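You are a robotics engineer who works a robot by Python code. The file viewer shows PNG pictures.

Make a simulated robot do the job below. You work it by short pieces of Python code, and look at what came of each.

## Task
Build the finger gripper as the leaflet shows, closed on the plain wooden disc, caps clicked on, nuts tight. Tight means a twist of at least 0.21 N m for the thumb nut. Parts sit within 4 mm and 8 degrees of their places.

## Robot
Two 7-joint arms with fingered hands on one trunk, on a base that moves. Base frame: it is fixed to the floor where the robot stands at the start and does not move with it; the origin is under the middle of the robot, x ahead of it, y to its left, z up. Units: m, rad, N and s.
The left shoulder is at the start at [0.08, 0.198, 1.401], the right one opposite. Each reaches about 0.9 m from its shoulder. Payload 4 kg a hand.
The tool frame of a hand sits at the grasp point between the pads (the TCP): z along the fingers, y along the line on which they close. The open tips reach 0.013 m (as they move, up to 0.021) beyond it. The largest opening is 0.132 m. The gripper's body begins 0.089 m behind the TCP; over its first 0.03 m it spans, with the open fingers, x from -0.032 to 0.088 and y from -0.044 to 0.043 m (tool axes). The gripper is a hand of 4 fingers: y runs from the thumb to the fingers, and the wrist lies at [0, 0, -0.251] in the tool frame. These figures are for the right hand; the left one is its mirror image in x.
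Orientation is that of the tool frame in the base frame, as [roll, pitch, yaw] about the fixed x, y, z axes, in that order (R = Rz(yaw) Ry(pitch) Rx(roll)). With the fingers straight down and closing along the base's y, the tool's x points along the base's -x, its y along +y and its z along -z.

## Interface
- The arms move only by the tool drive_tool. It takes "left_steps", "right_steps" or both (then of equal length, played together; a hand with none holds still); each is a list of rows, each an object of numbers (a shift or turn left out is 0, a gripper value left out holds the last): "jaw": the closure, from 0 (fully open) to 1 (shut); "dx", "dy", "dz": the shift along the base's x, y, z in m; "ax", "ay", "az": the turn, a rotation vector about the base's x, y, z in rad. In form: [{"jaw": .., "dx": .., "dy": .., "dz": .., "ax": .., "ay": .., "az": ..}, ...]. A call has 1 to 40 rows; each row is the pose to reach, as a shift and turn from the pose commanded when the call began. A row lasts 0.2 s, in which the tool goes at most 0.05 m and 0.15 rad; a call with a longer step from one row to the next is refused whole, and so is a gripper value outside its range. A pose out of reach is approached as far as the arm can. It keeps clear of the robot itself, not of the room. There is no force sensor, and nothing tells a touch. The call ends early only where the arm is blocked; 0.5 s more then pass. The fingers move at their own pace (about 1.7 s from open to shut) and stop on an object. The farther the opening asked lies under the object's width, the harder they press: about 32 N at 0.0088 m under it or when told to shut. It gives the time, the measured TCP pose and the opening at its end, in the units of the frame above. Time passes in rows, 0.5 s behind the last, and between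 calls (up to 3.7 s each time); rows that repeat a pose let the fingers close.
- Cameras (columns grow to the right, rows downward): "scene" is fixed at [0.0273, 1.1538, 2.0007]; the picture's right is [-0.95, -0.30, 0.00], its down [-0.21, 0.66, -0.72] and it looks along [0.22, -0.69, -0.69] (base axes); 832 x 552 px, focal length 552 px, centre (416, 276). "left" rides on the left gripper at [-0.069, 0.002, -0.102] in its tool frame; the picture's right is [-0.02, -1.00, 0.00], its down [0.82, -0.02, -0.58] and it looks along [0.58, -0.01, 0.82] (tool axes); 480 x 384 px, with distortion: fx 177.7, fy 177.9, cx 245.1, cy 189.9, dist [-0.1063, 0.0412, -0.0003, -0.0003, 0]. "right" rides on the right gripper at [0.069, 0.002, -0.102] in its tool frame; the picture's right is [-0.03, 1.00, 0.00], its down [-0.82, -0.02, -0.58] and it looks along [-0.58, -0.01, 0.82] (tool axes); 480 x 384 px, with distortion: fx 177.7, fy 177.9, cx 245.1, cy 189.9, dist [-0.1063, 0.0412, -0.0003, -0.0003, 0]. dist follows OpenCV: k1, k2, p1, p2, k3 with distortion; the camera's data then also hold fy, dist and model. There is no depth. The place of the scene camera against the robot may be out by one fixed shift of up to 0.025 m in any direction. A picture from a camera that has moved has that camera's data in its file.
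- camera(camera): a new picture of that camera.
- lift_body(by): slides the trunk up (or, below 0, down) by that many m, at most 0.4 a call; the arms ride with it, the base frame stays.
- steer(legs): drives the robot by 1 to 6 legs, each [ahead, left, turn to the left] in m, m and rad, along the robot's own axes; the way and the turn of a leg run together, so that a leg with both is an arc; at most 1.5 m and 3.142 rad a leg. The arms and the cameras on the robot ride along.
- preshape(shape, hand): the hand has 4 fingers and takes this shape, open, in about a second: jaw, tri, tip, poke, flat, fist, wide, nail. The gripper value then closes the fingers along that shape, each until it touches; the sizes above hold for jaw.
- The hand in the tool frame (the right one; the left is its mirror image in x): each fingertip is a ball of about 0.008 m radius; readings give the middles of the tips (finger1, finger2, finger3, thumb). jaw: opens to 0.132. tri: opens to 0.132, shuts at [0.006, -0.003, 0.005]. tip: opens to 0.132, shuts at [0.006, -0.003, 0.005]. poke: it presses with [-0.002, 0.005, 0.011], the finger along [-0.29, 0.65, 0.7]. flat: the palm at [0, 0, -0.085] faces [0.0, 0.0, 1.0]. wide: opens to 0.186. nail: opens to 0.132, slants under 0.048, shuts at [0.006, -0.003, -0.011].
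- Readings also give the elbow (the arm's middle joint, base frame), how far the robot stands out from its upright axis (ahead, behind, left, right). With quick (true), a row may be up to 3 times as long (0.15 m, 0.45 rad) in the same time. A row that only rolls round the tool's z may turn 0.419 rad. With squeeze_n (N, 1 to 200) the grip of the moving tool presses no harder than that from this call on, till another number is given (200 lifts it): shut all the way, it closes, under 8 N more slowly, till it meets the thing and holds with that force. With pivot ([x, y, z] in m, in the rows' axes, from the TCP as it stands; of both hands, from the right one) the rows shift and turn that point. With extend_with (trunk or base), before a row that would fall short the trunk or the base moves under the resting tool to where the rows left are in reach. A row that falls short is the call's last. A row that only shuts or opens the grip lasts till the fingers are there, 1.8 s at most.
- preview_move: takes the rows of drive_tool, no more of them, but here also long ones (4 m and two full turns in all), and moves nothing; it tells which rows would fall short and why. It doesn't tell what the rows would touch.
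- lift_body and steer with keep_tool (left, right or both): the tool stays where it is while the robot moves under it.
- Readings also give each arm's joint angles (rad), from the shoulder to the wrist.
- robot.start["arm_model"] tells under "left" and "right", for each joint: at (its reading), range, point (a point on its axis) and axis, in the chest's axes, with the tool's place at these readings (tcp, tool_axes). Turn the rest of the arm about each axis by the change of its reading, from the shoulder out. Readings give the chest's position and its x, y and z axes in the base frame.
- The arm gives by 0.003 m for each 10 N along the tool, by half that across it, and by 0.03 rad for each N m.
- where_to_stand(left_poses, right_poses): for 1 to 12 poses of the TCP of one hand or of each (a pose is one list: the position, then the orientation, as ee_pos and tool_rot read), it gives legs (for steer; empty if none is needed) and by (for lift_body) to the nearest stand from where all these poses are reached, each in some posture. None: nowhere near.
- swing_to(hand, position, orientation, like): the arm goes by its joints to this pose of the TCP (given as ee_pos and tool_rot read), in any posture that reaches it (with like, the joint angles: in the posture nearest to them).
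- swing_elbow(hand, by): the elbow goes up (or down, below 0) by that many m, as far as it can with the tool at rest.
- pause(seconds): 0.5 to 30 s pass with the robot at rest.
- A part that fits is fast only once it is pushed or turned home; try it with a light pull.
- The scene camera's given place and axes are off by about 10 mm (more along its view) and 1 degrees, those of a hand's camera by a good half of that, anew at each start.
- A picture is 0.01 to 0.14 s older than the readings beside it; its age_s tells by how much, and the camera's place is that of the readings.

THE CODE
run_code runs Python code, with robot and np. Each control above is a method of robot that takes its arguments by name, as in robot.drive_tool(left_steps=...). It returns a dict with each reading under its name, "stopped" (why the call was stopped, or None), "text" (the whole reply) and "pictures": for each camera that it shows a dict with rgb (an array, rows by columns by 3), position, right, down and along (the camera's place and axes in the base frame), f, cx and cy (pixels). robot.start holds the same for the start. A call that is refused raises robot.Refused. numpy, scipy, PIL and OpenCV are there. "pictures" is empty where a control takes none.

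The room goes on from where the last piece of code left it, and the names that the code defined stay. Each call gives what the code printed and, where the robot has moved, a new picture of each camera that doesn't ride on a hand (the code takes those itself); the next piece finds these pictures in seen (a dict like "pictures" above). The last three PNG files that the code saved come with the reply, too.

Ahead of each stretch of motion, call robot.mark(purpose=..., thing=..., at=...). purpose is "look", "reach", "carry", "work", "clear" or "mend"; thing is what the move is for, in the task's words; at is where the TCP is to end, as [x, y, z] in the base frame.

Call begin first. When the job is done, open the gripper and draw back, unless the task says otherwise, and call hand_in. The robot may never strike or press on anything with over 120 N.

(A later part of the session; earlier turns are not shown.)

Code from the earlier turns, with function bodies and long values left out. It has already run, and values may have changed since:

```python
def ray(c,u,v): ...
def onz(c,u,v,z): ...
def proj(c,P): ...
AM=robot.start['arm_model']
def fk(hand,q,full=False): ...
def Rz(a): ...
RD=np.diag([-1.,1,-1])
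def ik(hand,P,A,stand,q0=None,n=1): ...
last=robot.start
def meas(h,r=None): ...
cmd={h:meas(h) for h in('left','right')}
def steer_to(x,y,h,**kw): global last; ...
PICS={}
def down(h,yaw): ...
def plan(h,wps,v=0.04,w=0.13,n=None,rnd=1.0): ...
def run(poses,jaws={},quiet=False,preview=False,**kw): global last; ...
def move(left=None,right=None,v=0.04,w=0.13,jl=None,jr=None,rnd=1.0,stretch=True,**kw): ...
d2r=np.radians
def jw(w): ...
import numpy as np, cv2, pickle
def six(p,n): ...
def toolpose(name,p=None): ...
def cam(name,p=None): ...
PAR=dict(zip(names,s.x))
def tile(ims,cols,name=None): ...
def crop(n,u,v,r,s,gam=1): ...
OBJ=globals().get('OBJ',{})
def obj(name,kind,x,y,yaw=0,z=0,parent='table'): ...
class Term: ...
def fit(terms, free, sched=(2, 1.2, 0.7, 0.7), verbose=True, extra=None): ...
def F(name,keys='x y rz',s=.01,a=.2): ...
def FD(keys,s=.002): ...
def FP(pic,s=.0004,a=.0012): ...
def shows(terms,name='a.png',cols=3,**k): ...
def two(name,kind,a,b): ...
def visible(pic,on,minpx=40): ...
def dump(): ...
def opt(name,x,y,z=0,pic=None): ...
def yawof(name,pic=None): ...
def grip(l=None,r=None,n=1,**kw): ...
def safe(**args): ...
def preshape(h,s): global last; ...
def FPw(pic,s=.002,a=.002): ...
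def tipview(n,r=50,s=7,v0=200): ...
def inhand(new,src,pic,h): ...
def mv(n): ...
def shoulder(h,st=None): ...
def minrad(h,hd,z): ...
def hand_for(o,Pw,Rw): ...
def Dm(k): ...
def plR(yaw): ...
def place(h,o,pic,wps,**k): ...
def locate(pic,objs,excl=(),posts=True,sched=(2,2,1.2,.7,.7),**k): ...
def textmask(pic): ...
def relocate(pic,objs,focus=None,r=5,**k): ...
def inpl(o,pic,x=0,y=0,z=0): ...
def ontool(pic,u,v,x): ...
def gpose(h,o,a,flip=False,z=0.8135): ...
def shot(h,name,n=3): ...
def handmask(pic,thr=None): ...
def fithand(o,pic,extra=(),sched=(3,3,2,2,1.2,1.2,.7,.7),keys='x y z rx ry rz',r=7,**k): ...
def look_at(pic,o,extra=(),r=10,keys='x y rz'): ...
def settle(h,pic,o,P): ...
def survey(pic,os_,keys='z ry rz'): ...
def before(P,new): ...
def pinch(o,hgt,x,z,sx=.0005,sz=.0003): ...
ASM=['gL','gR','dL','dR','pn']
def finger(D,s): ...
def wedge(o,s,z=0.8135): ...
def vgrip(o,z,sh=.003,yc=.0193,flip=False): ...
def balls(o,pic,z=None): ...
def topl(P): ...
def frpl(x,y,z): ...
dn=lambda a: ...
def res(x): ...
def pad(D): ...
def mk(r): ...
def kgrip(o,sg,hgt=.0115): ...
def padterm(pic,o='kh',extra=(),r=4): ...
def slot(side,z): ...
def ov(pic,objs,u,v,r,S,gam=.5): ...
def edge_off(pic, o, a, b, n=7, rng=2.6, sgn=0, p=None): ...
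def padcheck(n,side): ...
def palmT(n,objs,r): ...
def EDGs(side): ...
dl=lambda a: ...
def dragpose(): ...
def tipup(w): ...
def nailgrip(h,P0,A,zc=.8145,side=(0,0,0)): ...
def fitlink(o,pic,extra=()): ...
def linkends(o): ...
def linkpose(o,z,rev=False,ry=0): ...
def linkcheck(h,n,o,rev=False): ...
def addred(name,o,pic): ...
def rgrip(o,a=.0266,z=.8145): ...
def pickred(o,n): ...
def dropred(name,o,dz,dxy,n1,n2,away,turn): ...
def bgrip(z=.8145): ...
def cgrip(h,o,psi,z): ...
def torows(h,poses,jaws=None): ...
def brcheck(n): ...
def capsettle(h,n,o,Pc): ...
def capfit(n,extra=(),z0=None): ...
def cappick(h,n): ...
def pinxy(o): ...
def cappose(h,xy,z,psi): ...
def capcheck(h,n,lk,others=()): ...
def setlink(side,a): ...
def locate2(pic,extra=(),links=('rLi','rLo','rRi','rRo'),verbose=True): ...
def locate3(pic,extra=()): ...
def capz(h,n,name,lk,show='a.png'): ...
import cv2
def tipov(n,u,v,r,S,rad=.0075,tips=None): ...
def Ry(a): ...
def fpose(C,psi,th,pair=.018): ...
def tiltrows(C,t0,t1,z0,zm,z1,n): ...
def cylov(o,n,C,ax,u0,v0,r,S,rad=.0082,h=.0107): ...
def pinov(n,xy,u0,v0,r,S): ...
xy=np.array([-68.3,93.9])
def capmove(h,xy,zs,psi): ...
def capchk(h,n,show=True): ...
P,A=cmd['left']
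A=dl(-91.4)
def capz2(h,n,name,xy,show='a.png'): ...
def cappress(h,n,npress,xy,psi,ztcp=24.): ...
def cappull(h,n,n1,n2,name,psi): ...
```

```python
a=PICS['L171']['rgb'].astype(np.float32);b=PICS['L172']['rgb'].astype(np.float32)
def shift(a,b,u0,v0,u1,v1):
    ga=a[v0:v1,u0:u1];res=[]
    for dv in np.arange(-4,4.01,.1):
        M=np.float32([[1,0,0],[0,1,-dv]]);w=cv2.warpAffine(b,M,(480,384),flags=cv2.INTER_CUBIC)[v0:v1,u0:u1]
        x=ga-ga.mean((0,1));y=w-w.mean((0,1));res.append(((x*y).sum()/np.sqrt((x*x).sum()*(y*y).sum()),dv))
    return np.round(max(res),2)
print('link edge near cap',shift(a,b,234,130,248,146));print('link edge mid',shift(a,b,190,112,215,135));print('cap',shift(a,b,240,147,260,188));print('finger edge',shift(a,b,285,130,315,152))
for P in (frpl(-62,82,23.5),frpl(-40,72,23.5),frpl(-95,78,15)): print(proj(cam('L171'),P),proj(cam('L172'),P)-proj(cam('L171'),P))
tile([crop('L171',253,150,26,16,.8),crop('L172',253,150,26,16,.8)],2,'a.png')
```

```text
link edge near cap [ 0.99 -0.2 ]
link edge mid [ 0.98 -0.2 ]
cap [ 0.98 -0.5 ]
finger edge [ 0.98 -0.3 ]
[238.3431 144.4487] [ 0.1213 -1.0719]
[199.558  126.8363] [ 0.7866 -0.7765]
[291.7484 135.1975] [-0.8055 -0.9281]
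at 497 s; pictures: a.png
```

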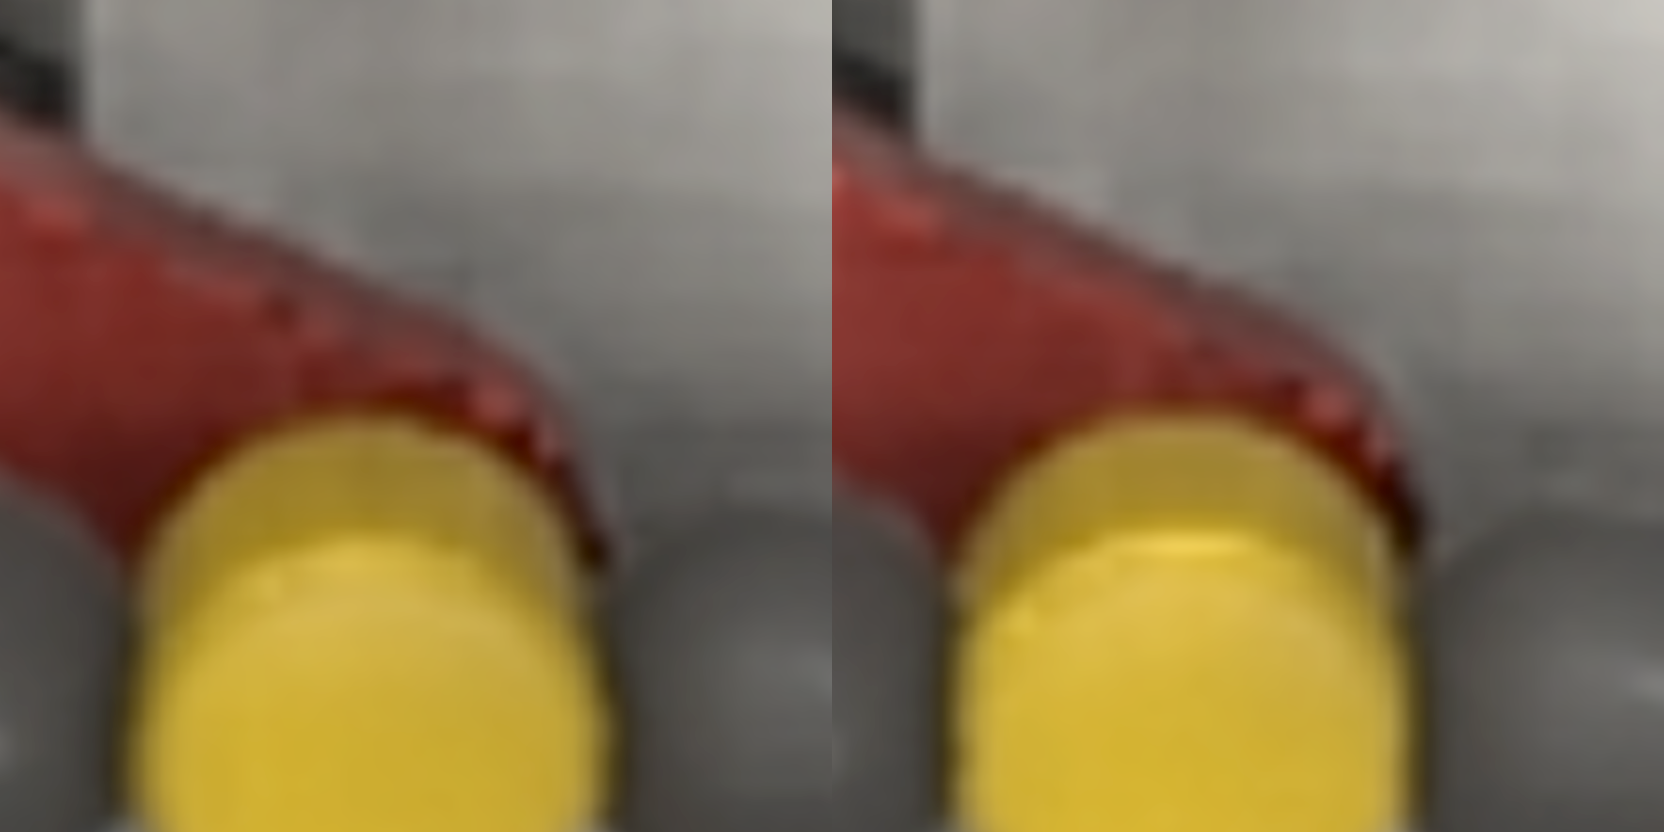

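```python
P,A=cmd['left'];PAR['cLo.z']=.024
robot.mark(purpose='clear',thing='cap',at=list(P+[0,0,.07]))
run({'left':[(P+[0,0,z],A) for z in(-.003,-.003,-.003,.006,.03,.06,.07)]},{'left':[1]+[jw(.027)]*6})
shot('left','L173')
for k,c in PICS.items():
    if 'P' in c and c['position'][0]>.8 and c['position'][1]>.42: print(k,np.round(c['position'],3),np.round(c['along'],2),np.round(proj(cam(k),[.98,.44,.9])))
```

```text
t 499.7 stopped None base [0.2663, 0.0089, 0.456] chest z 1.2707
  left [0.6267 0.4931 0.9274] rot [3.128, -0.003, 1.542] w 0.0276 err mm [-1.1  1.7  0.7] deg [ 0.15 -0.78 -0.25] q [0.175, -0.087, 1.51, 0.48, 0.93, -2.419, 0.269]
  right [ 0.8441 -0.1622  0.9516] rot [3.139, 0.003, -0.957] w 0.0241 err mm [-0.9 -2.2  1.6] deg [0.06 0.22 0.17] q [0.527, -0.283, 1.674, 0.593, 2.056, 2.625, -1.77]
L5 [0.88  0.482 1.034] [-0.11  0.56 -0.82] [ -36. -231.]
L6 [0.893 0.593 0.999] [ 0.56 -0.09 -0.82] [ 87. 229.]
L7 [0.906 0.585 0.937] [ 0.57 -0.09 -0.82] [-30. 309.]
L8 [0.907 0.586 0.941] [ 0.57 -0.1  -0.81] [-23. 301.]
L9 [0.908 0.585 0.938] [ 0.57 -0.1  -0.82] [-40. 314.]
L10 [0.908 0.586 0.936] [ 0.57 -0.1  -0.81] [-42. 313.]
L11 [0.907 0.586 0.984] [ 0.57 -0.1  -0.82] [ 72. 230.]
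L12 [0.907 0.585 0.996] [ 0.57 -0.1  -0.82] [ 83. 219.]
L13 [0.904 0.588 0.919] [ 0.57 -0.12 -0.81] [-119.  406.]
L14 [0.903 0.587 0.918] [ 0.57 -0.11 -0.81] [-124.  408.]
L15 [0.903 0.588 0.946] [ 0.56 -0.12 -0.82] [ 21. 296.]
L22 [0.812 0.54  0.946] [ 0.49  0.3  -0.82] [-190.  308.]
L23 [0.811 0.54  0.968] [ 0.49  0.3  -0.82] [-38. 248.]
L101 [0.846 0.578 1.052] [-0.17  0.56 -0.81] [-305646. -818377.]
L102 [0.86  0.612 0.943] [-0.17  0.55 -0.82] [475. 923.]
L103 [0.858 0.61  0.942] [-0.17  0.55 -0.82] [504. 959.]
L107 [0.997 0.563 0.968] [-0.16  0.55 -0.82] [-934156. 2258023.]
L108 [1.005 0.566 0.921] [-0.17  0.55 -0.82] [-241.  967.]
L109 [1.01  0.566 0.931] [-0.17  0.55 -0.82] [-850. 1960.]
at 500 s; pictures: scene
```

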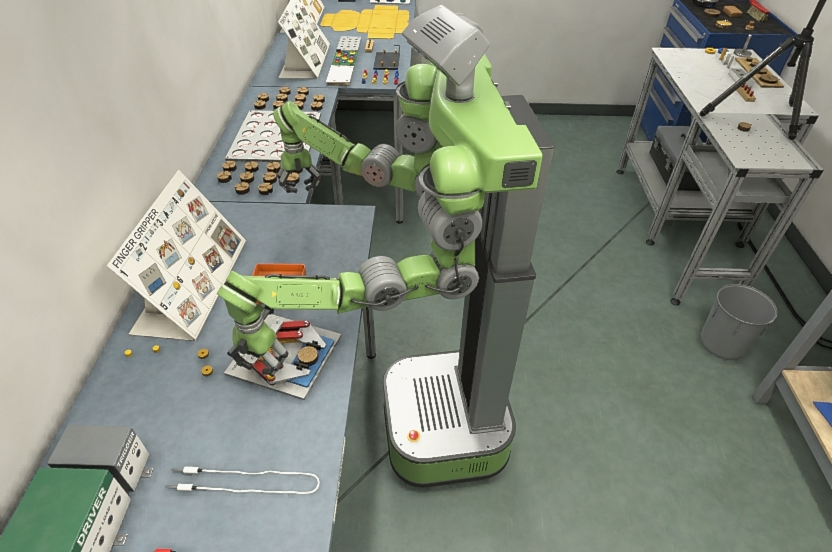

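```python
def full(n,S=2,g=.8): return (255*(cv2.resize(PICS[n]['rgb'].astype(np.float32),None,fx=S,fy=S,interpolation=cv2.INTER_CUBIC).clip(0,255)/255)**g).astype(np.uint8)
tile([full('L6',1.8),full('L12',1.8),full('L173',1.8),crop('S153',170,290,75,4.6)],2,'a.png')
```

```text
at 500 s; pictures: a.png
```

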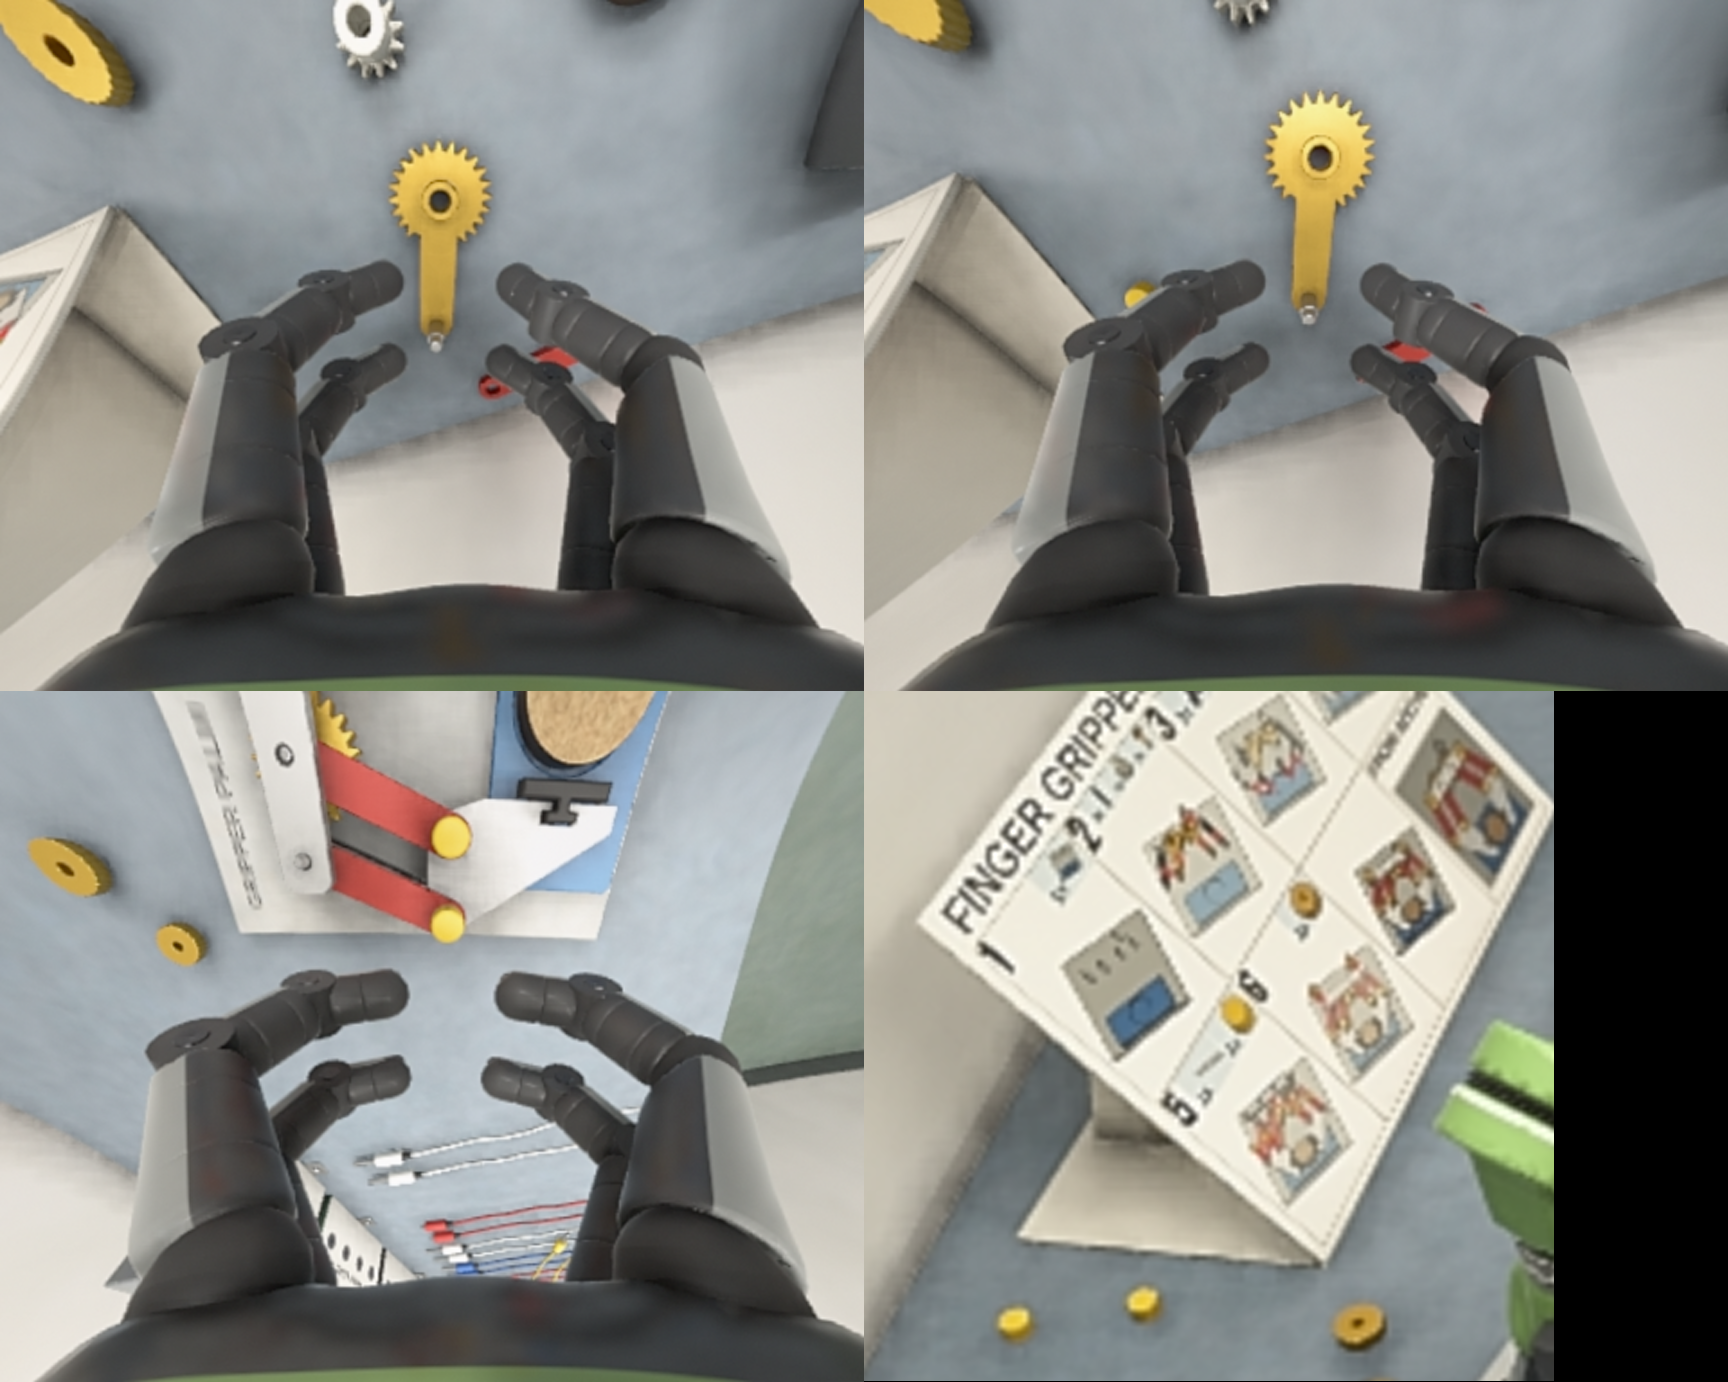

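```python
cs=cam('S153')
B=onz(cs,195.2,339.8,.8202);Fr=onz(cs,128.9,333.7,.8202);print(B,Fr,onz(cam('L6'),110/1.8,207/1.8,.8202),onz(cam('L12'),(958-864)/1.8,175/1.8,.8202))
e1=(Fr-B)/np.linalg.norm(Fr-B);nrm=np.array([-e1[1],e1[0],0]);print(np.degrees(np.arctan2(e1[1],e1[0])))
def onplane(c,u,v,P0,nn):
    d=ray(c,u,v);return c['position']+d*((P0-c['position'])@nn)/(d@nn)
T=onplane(cs,106.7,264.8,B,nrm);print('top',T,onplane(cam('L6'),0,410/1.8,B,nrm))
BR=onz(cs,246,239,.8202);print(BR,np.degrees(np.arctan2(*(B-BR)[[1,0]])))
print(opt('cap1',0,0),opt('cap2',0,0),onz(cs,127.7,352,.826),onz(cs,155.7,348,.826))
for u_,v_ in((95,370),(60,440),(130,295)): pass
tile([crop('S153',120,380,90,5)],1,'a.png')
```

```text
[0.9002 0.4093 0.8202] [1.0852 0.4476 0.8202] [0.8975 0.4052 0.8202] [0.8968 0.4051 0.8202]
11.680218041286714
top [1.0461 0.4395 1.0829] [0.9513 0.4199 0.9205]
[ 0.9888 -0.0111  0.8202] 101.90185611853232
[1.0379 0.5067 0.8202] [0.9766 0.4717 0.8202] [1.0414 0.5049 0.826 ] [0.9796 0.4703 0.826 ]
at 500 s; pictures: a.png
```

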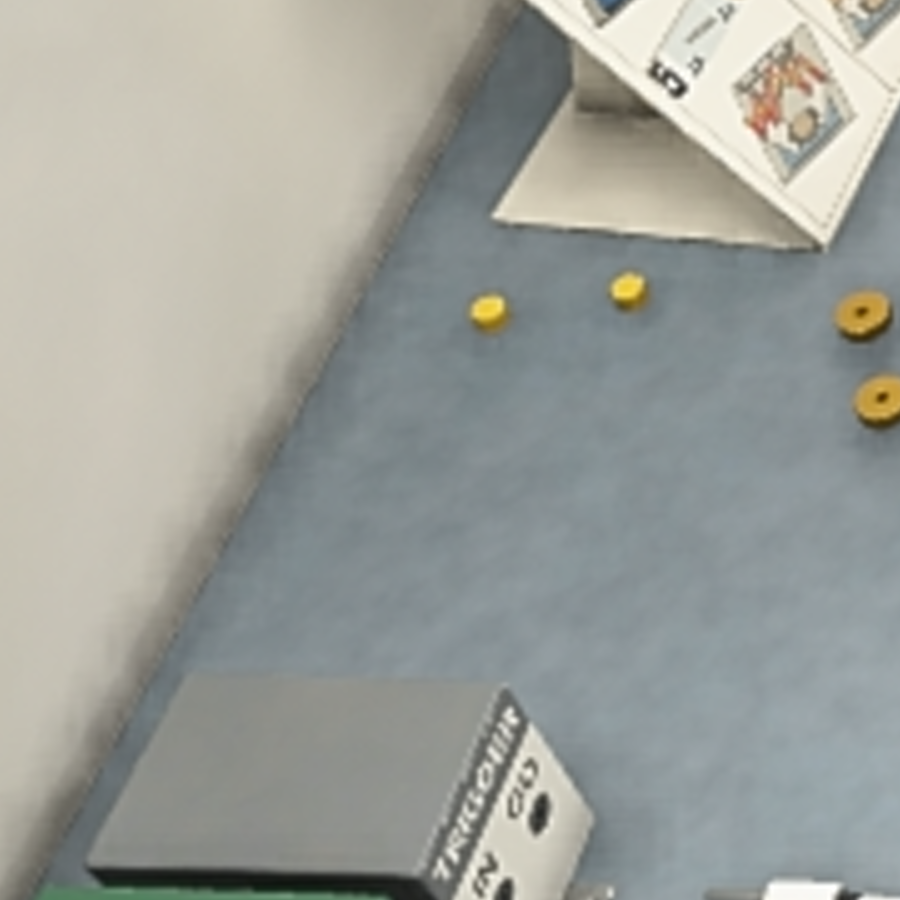

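```python
Wp=[onz(cs,*p,.8202) for p in((134,290),(90,374),(38,466))];print(np.round(Wp,3))
wd=(Wp[2]-Wp[0]);wd/=np.linalg.norm(wd);wn=np.array([wd[1],-wd[0],0]);print(wn,(np.array([[1.102,.573,.82],[1.086,.62,.82]])-Wp[0])@wn)
W0=np.array([1.102,.573,.82])
B=np.array([.899,.408,.8202]);T=np.array([1.046,.4395,1.083]);ee=T-B;Lb=np.linalg.norm(ee);ee/=Lb;ew=-nrm;en=np.cross(ee,ew)
def handpts(h='left',w=.027):
    pts=[];g=(w-.027)/2
    for x in(-.018,.018):
        for s in(-1,1):
            ch=np.array([[.021+g,-.011,.008],[.041+g,-.017,.0095],[.054+g*.7,-.048,.013],[.032,-.1,.016]])
            for a,b in zip(ch[:-1],ch[1:]):
                for t in np.linspace(0,1,6): q=a+(b-a)*t;pts.append([x,s*q[0],q[1],q[2]])
    for x in np.linspace(-.025,.025,3):
        for y in np.linspace(-.036,.036,4):
            for z in np.linspace(-.1,-.16,4): pts.append([x,y,z,.012])
    sg=-1 if h=='left' else 1
    for x in(.05,.078):
        for y in(-.012,.012):
            for z in(-.099,-.125): pts.append([sg*x,y,z,.011])
    for z in(-.17,-.19): pts.append([0,0,z,.04])
    for a in np.linspace(0,6.28,16):
        for z in(-.205,-.235,-.265,-.3): pts.append([.052*np.cos(a),.052*np.sin(a),z,.01])
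    return np.array(pts)
HP=handpts()
def clear(P,A,HP=HP):
    X=P+HP[:,:3]@A.T;r=HP[:,3]
    dw=(-(X-W0)@wn-r).min();q=X-B;a=q@ee;b=q@ew;c=q@en
    dl_=(np.sqrt((a-a.clip(0,Lb))**2+(b-b.clip(0,.43))**2+c**2)-r).min()
    return dw*1e3,dl_*1e3,(X[:,2]-r).min()-.8202
def npose(C,psi,th):
    A=Rz(d2r(psi))@Ry(d2r(th))@RD;return np.array(C)-A@np.array([-.018,0,-.011]),A
for o in('cap2','cap1'):
    C=opt(o,0,0)+[0,0,.0085];print(o)
    for th in(0,10,15,20,25,30):
        print(th,[(ps,*[int(x) for x in clear(*npose(C,ps,th))[:2]]) for ps in range(60,200,15)])
```

```text
[[1.182 0.302 0.82 ]
 [1.091 0.592 0.82 ]
 [1.023 0.834 0.82 ]]
[0.9582 0.286  0.    ] [ 0.0007 -0.0012]
cap2
0 [(60, 86, -9), (75, 90, -8), (90, 84, -9), (105, 82, -10), (120, 75, -11), (135, 71, -8), (150, 72, -5), (165, 72, -7), (180, 70, -9), (195, 69, -3)]
10 [(60, 64, 2), (75, 70, 3), (90, 78, 9), (105, 81, 2), (120, 76, -1), (135, 74, -4), (150, 76, -5), (165, 83, -3), (180, 92, -2), (195, 103, -2)]
15 [(60, 46, 10), (75, 57, 18), (90, 71, 18), (105, 81, 6), (120, 77, 0), (135, 76, 1), (150, 79, 0), (165, 86, 0), (180, 96, 0), (195, 105, -1)]
20 [(60, 29, 24), (75, 45, 31), (90, 64, 21), (105, 81, 9), (120, 78, 1), (135, 78, 2), (150, 82, 4), (165, 89, 1), (180, 97, 0), (195, 106, -3)]
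25 [(60, 13, 36), (75, 32, 33), (90, 57, 23), (105, 81, 13), (120, 79, 3), (135, 80, 3), (150, 85, 4), (165, 92, 5), (180, 99, 1), (195, 107, -3)]
30 [(60, -2, 41), (75, 21, 34), (90, 51, 25), (105, 81, 16), (120, 80, 6), (135, 82, 3), (150, 88, 4), (165, 94, 4), (180, 100, 0), (195, 109, -4)]
cap1
0 [(60, 17, -6), (75, 21, -6), (90, 15, -2), (105, 13, -4), (120, 6, -3), (135, 2, -5), (150, 3, 0), (165, 3, 6), (180, 1, 7), (195, 0, 13)]
10 [(60, -4, 28), (75, 1, 30), (90, 9, 30), (105, 13, 29), (120, 8, 28), (135, 6, 24), (150, 8, 21), (165, 14, 17), (180, 24, 11), (195, 35, 5)]
15 [(60, -21, 46), (75, -11, 47), (90, 2, 47), (105, 13, 45), (120, 8, 41), (135, 7, 36), (150, 10, 30), (165, 17, 22), (180, 27, 15), (195, 36, 5)]
20 [(60, -38, 64), (75, -23, 64), (90, -4, 64), (105, 13, 62), (120, 9, 57), (135, 9, 50), (150, 13, 40), (165, 21, 31), (180, 28, 17), (195, 37, 5)]
25 [(60, -55, 81), (75, -35, 82), (90, -10, 72), (105, 12, 64), (120, 10, 62), (135, 11, 56), (150, 16, 48), (165, 23, 40), (180, 30, 24), (195, 39, 6)]
30 [(60, -70, 97), (75, -47, 87), (90, -17, 75), (105, 12, 67), (120, 11, 63), (135, 13, 62), (150, 19, 53), (165, 25, 42), (180, 32, 32), (195, 40, 12)]
at 500 s; pictures: none, as the robot has not moved
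```

```python
def rel(pose,st):
    x0,y0,h0=last['robot x, y, heading'];R=Rz(h0-st[2]);return np.array([x0,y0,0])+R@(pose[0]-[st[0],st[1],0]),R@pose[1]
def prev_at(st,h,W):
    r=robot.preview_move(**{h+'_steps':torows(h,[rel(p,st) for p in W])});return ' | '.join(l for l in r['text'].split('\n') if 'fingertips' not in l)[:500]
c2=opt('cap2',0,0)+[0,0,.0085];c1=opt('cap1',0,0)+[0,0,.0085]
pRi=frpl(*pinxy('rRi'),33);pRo=frpl(*pinxy('rRo'),33);print(pRi,pRo)
SEQ=[npose([.9,.56,.9],150,8),npose(c2+[0,.01,.03],85,17),npose(c2,85,17),npose([.85,.48,.86],85,17),npose([.72,.38,.89],87,17),npose(pRi,88.6,17),npose(pRi+[0,0,.02],88.6,0),npose(pRi,88.6,0),
     npose([.75,.45,.92],110,10),npose([.95,.55,.88],160,20),npose(c1,170,22),npose([.9,.52,.85],150,22),npose([.72,.38,.89],110,22),npose(pRo,88.6,22),npose(pRo,88.6,0)]
for st in[(.288,.613,-.5),(.30,.60,-.5),(.29,.61,-.6)]:
    print(st,shoulder('left',st)[:2],shoulder('right',st)[:2],prev_at(st,'left',SEQ))
    q=last['left_joint angles']
    if st[0]==.288:
        for p in SEQ:
            e,q=ik('left',*p,(*st,1.271),q)[0];pts=fk('left',q,True)[2];print(round(e,4),np.round(q,2),'elbow(chest)',np.round(pts[3],3))
print(AM['left']['range'])
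```

```text
[0.6239 0.3247 0.8639] [0.6232 0.2845 0.8639]
(0.288, 0.613, -0.5) [0.4551 0.7524] [0.2653 0.4049] every row is in reach
0.0 [ 0.11  0.07  0.98  0.92  0.88 -2.33 -0.83] elbow(chest) [ 0.254  0.216 -0.218]
0.0 [ 0.12  0.64  0.41  0.67  0.94 -1.99 -2.16] elbow(chest) [ 0.341  0.228 -0.187]
0.0 [ 0.1   0.69  0.31  0.63  0.88 -1.86 -2.23] elbow(chest) [ 0.346  0.224 -0.189]
0.0 [ 0.01  0.04  0.82  1.06  1.1  -2.26 -1.84] elbow(chest) [ 0.237  0.198 -0.249]
0.0 [-0.36 -0.13  0.98  1.2   1.04 -2.29 -1.43] elbow(chest) [ 0.198  0.152 -0.251]
0.0 [-0.63 -0.16  0.92  1.22  0.87 -2.13 -1.26] elbow(chest) [ 0.172  0.129 -0.262]
0.0 [-0.7   0.06  1.01  0.85  0.97 -2.48 -1.  ] elbow(chest) [ 0.212  0.085 -0.217]
0.0 [-0.7   0.05  0.98  0.84  0.9  -2.38 -1.07] elbow(chest) [ 0.21   0.087 -0.222]
0.0 [-0.26 -0.26  1.23  1.1   1.05 -2.47 -1.03] elbow(chest) [ 0.19   0.167 -0.227]
0.0 [ 0.12  0.08  0.89  0.96  0.61 -1.92 -0.92] elbow(chest) [ 0.25   0.217 -0.232]
0.0 [ 0.08  0.58  0.49  0.54  0.33 -1.47 -0.89] elbow(chest) [ 0.334  0.218 -0.189]
0.0 [ 0.04 -0.11  0.92  1.08  0.6  -1.83 -1.05] elbow(chest) [ 0.208  0.202 -0.256]
0.0 [-0.39 -0.25  0.98  1.32  0.84 -2.09 -1.16] elbow(chest) [ 0.17   0.159 -0.263]
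0.0 [-0.65 -0.09  0.88  1.16  0.8  -1.96 -1.34] elbow(chest) [ 0.182  0.118 -0.259]
0.0 [-0.73  0.24  0.85  0.73  0.84 -2.3  -1.1 ] elbow(chest) [ 0.233  0.059 -0.208]
(0.3, 0.6, -0.5) [0.4671 0.7394] [0.2773 0.3919] every row is in reach
(0.29, 0.61, -0.6) [0.4698 0.7322] [0.2462 0.4054] every row is in reach
[[-1.8675, 1.8675], [-1.15192, 2.16421], [-0.45379, 1.65806], [0.03491, 2.56563], [-2.86234, 2.86234], [-2.86234, 2.86234], [-3.00197, 3.00197]]
at 500 s; pictures: scene
```

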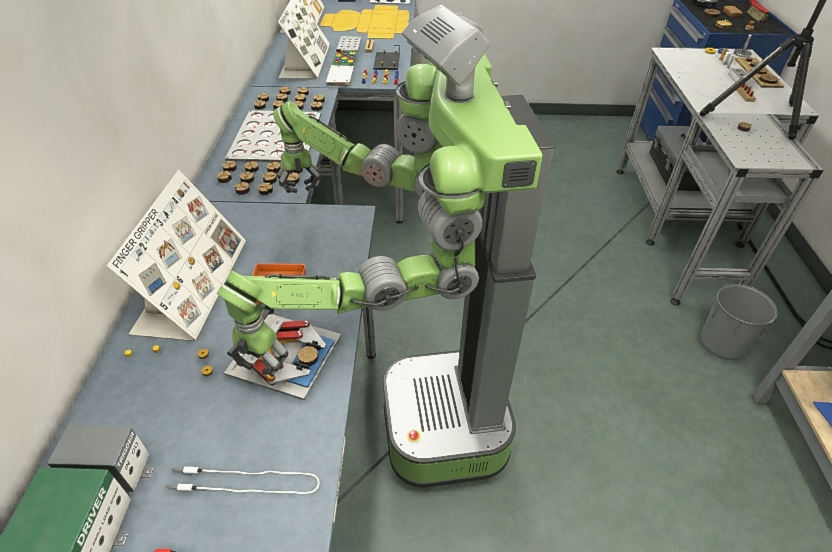

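```python
st=(.29,.611,-.52)
robot.mark(purpose='reach',thing='cap',at=[float(x) for x in npose(c2,85,17)[0]])
steer_to(*st)
n='L174';shot('left',n);shot('scene','S174',4)
tile([full(n,1.9),ov(n,['cap1','cap2','nut1','nut2'],240,192,190,1.9,.8)],2,'a.png')
```

```text
t 503.1 stopped None base [0.289, 0.6065, -0.507] chest z 1.2709
  left [0.8919 0.5862 0.9261] rot [3.13, 0.006, 0.579] w 0.0276 err mm [0. 0. 0.] deg [0. 0. 0.] q [0.178, -0.082, 1.511, 0.471, 0.937, -2.423, 0.271]
  right [0.4777 0.0335 0.9528] rot [3.137, -0.002, -1.922] w 0.0241 err mm [0. 0. 0.] deg [0. 0. 0.] q [0.527, -0.284, 1.674, 0.593, 2.058, 2.625, -1.77]
Traceback (most recent call last):
  File "code233", line 5, in <module>
    tile([full(n,1.9),ov(n,['cap1','cap2','nut1','nut2'],240,192,190,1.9,.8)],2,'a.png')
                      ~~^^^^^^^^^^^^^^^^^^^^^^^^^^^^^^^^^^^^^^^^^^^^^^^^^^^^
  File "code135", line 2, in ov
    box=(u-r,v-r,u+r,v+r);ids=idimage(pic,objs,box,S,PAR,{}).astype(int);g=np.where(ids==0,0,1+(ids-1)//(NDIR+2)*3+np.minimum((ids-1)%(NDIR+2),2))
                              ~~~~~~~^^^^^^^^^^^^^^^^^^^^^^^
TypeError: 'float' object cannot be interpreted as an integer
at 503 s; pictures: scene
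```

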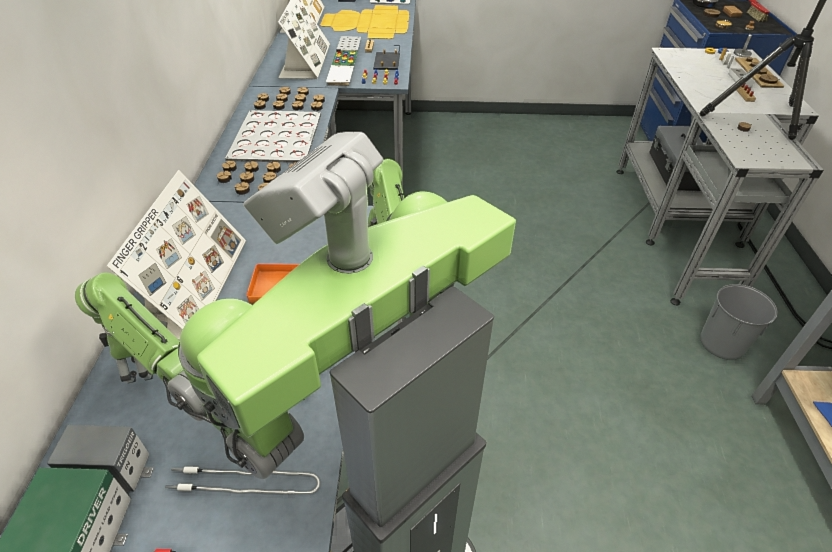

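```python
tile([ov(n,['cap1','cap2','nut1','nut2','pl'],240,192,240,3,.8)[130:1320]],1,'a.png')
```

```text
at 503 s; pictures: a.png
```

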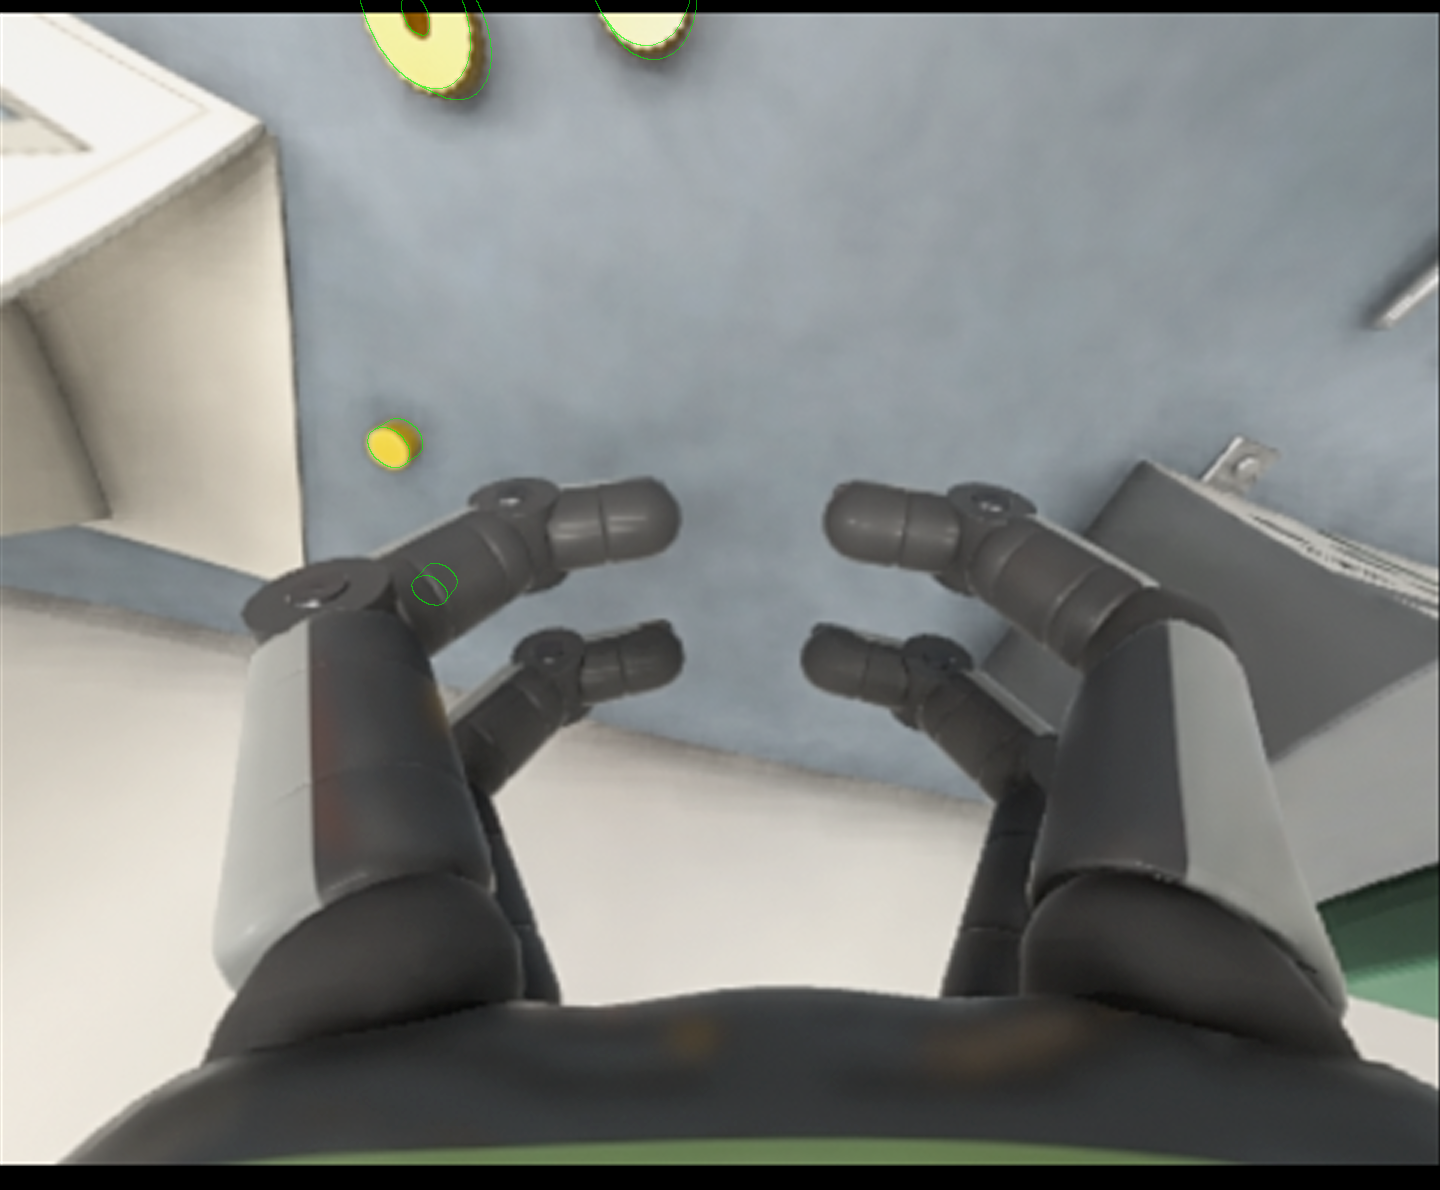

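```python
def pathclear(h,W,**k):
    ps=plan(h,W,k.get('v',.03),k.get('w',.13),60,1.);c=np.array([clear(*p) for p in ps]);print('min wall, leaflet, table',np.round(c.min(0),3))
PS,TH=85,17
W=[npose([.925,.56,.895],150,8),npose([.965,.51,.866],100,15),npose(c2+[.001,.008,.026],PS,TH)]
pathclear('left',W)
safe(left=W,v=.03,w=.14)
n='L175';shot('left',n);t=look_at(n,'cap2',keys='x y')
tile([full(n,1.9),t.show(S=10)],2,'a.png')
```

```text
min wall, leaflet, table [60.068 27.266  0.026]
t 507.1 stopped None base [0.2876, 0.6048, -0.508] chest z 1.2716
  left [0.9743 0.4563 0.851 ] rot [3.139, -0.299, -1.654] w 0.0276 err mm [-1.5 -3.   1.6] deg [-0.12  0.15  0.19] q [0.136, 0.56, 0.552, 0.597, 0.939, -1.981, -2.178]
  right [0.4762 0.0303 0.9524] rot [3.138, 0.0, -1.922] w 0.0241 err mm [-1.5 -3.2 -0.4] deg [ 0.09 -0.09  0.  ] q [0.529, -0.288, 1.677, 0.595, 2.056, 2.625, -1.772]
cap2 [978.1 470.2] yaw 0.0 dz 0.1 q 0.68
at 507 s; pictures: scene, a.png
```

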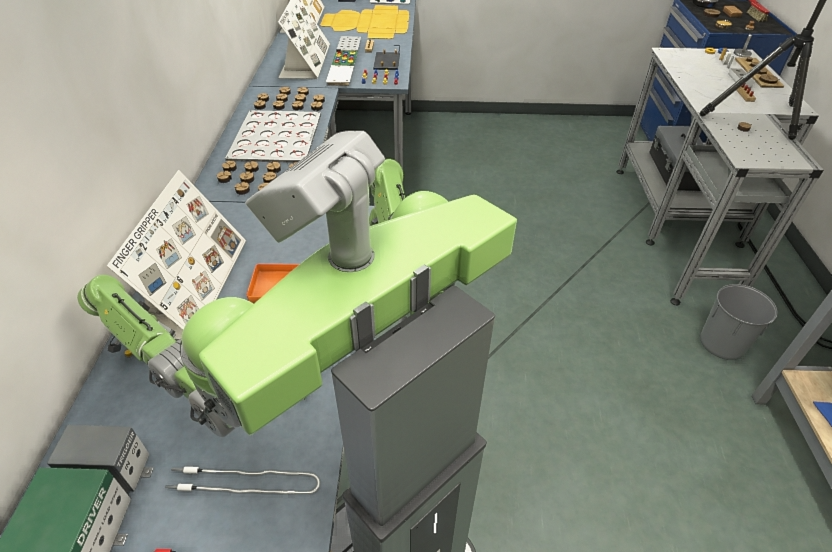

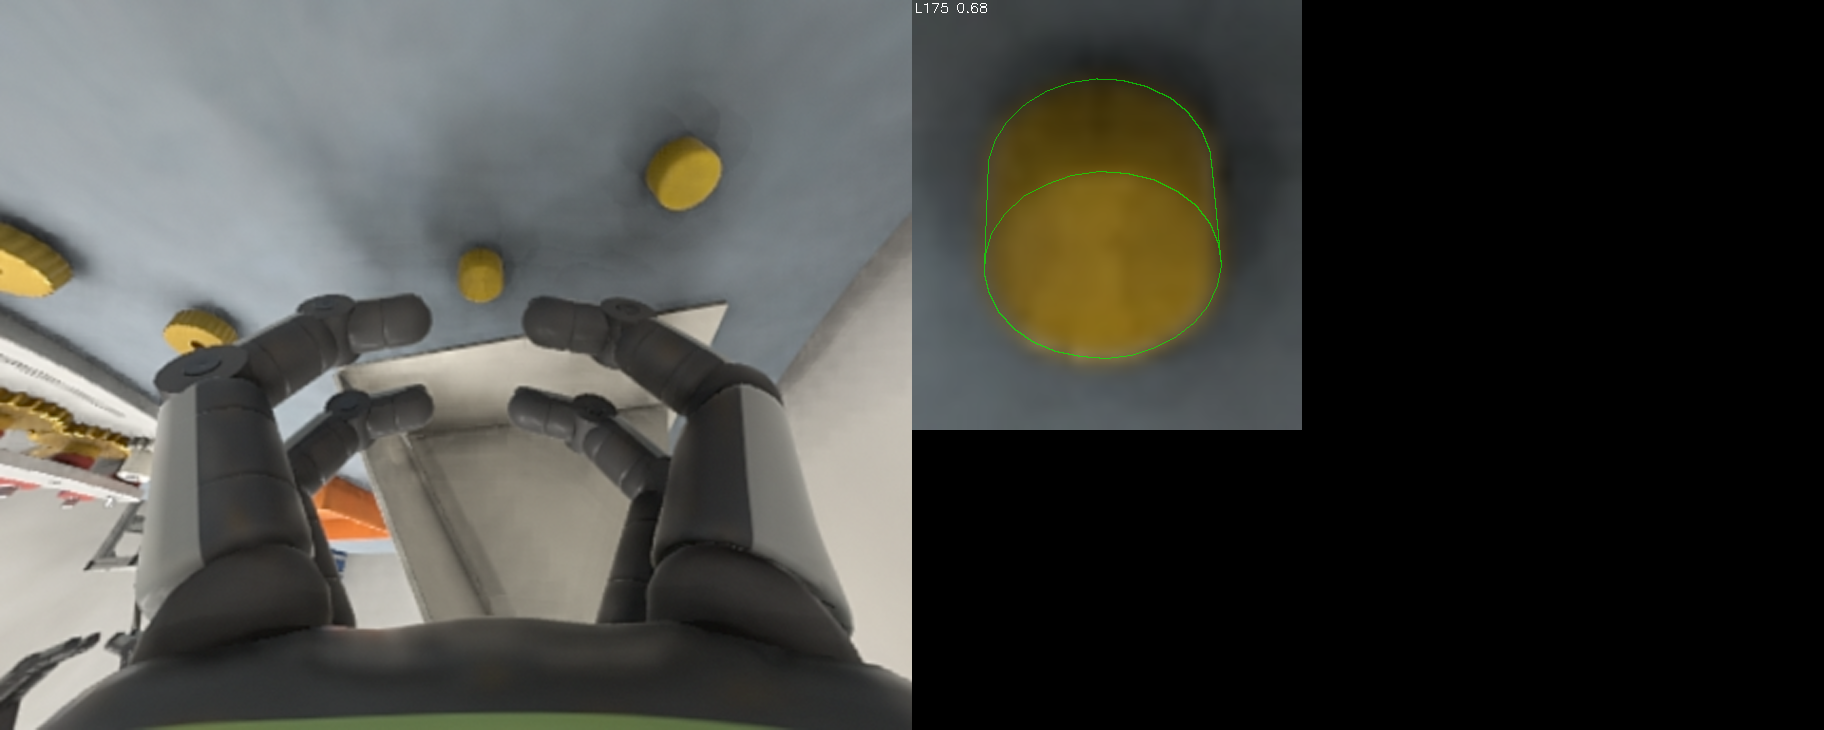

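```python
def tsettle(n,o,C):
    shot('left',n);t=Term(n,o,r=5,dil=3);fit([t],{n+'.x':(0,.003),n+'.y':(0,.003),n+'.z':(0,.0008)},sched=(3,2,1.2,.7,.7),verbose=0);inhand('ch',o,n,'left')
    P,A=toolpose(n);b=P+A@np.array([-.018,0,-.011]);Pm=PICS[n]['P'];d=b-opt(o,0,0);R=Rz(d2r(PS))
    print('ball rel cap (toward camera, left, up)',np.round(R.T@d*1e3,1),'corr',np.round(six(PAR,n)[:3]*1e3,1),'q %.2f'%t.q,'ch',np.round(six(PAR,'ch')*[1e3,1e3,1e3,57.3,57.3,57.3],1),last['left_fingertips']);return t
c2=opt('cap2',0,0)+[0,0,.0083]
move(left=[npose(c2+[0,.002,.008],PS,TH),npose(c2,PS,TH)],v=.012,quiet=True)
t=tsettle('L176','cap2',c2)
tile([tipov('L176',253,175,45,9),t.show(S=10)],2,'a.png')
```

```text
ball rel cap (toward camera, left, up) [ 0.8 -0.5  8.8] corr [ 0.4 -1.1  0.5] q 0.82 ch [ 19.9   0.5   2.4  17.1  -1.6 -85. ] [[-0.018, 0.0208, -0.0111], [0.0177, 0.0222, -0.0105], [0.018, -0.0206, -0.0096], [-0.0195, -0.0221, -0.0116]]
at 508 s; pictures: scene, a.png
```

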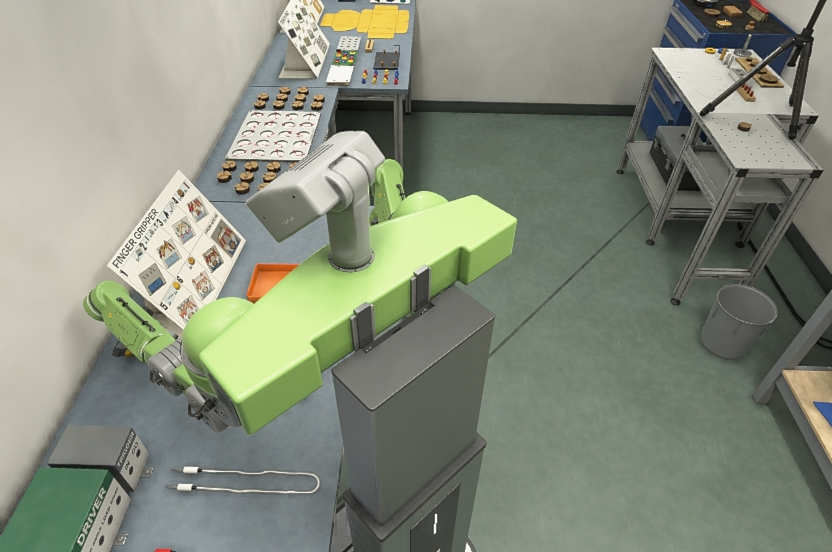

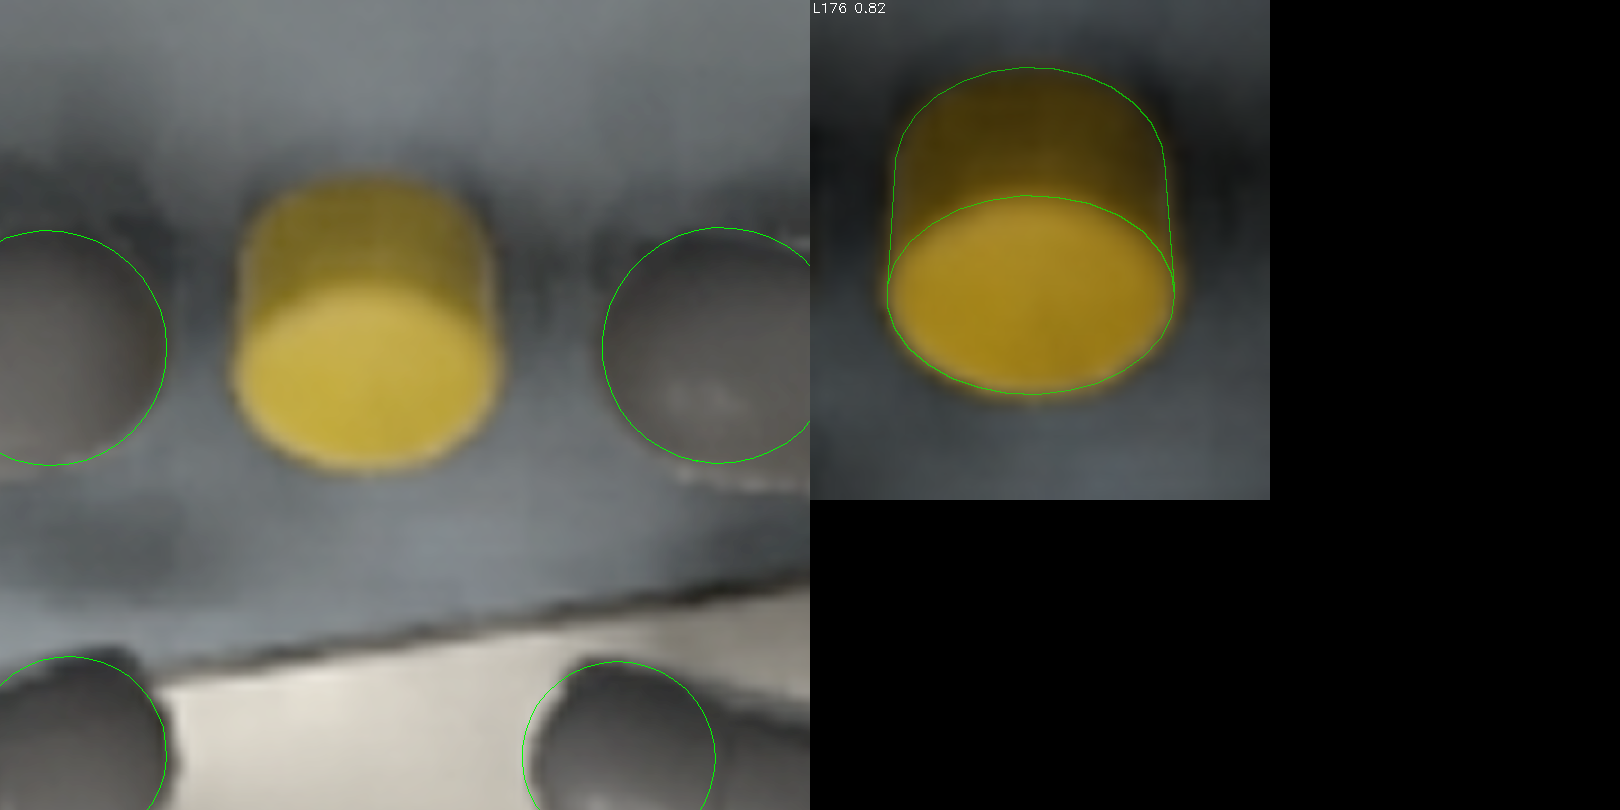

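```python
def capfitT(n,extra=(),z0=None,th=None):
    th=TH if th is None else th
    z0=PAR['ch.z'] if z0 is None else z0
    fr={**F('ch','x y'),'ch.z':(z0,.0004),'ch.rx':(0,.03),'ch.ry':(-d2r(th),.05)}
    t=Term(n,['ch']+list(extra),focus='ch',r=4,dil=3);fit([t],fr,sched=(2,1.2,.7,.7),verbose=0)
    e=six(PAR,'ch');print('ch',n,np.round(e[:3]*1e3,2),np.round(np.degrees(e[3:5]),1),'q %.2f'%t.q);return t
def tpick(n,d):
    P,A=cmd['left'];dd=Rz(d2r(PS))@np.array(d)*1e-3;P=P+dd
    e=six(PAR,'ch')[:3]-(A@RD).T@dd;PAR['ch.x'],PAR['ch.y'],PAR['ch.z']=e;PAR['ch.rx']=PAR['ch.rz']=0;PAR['ch.ry']=-d2r(TH)
    run({'left':[(P,A)]*5},{'left':[jw(.027)]+[1.]*4},squeeze_n=5,quiet=True)
    run({'left':[(P+[0,0,z],A) for z in(.003,.009)]},quiet=True);print(last['left_width'],last['left_fingertips'])
    shot('left',n);t=capfitT(n);tile([tipov(n,253,175,45,9),t.show(S=10)],2,'a.png')
tpick('L177',[-.7,.3,-.5])
```

```text
0.0063 [[-0.0172, 0.0137, -0.0113], [0.0174, 0.0051, -0.011], [0.0179, -0.0078, -0.0119], [-0.0192, -0.0149, -0.0114]]
ch L177 [22.5  -0.71  3.25] [  0.6 -18.4] q 0.87
at 510 s; pictures: scene, a.png
```

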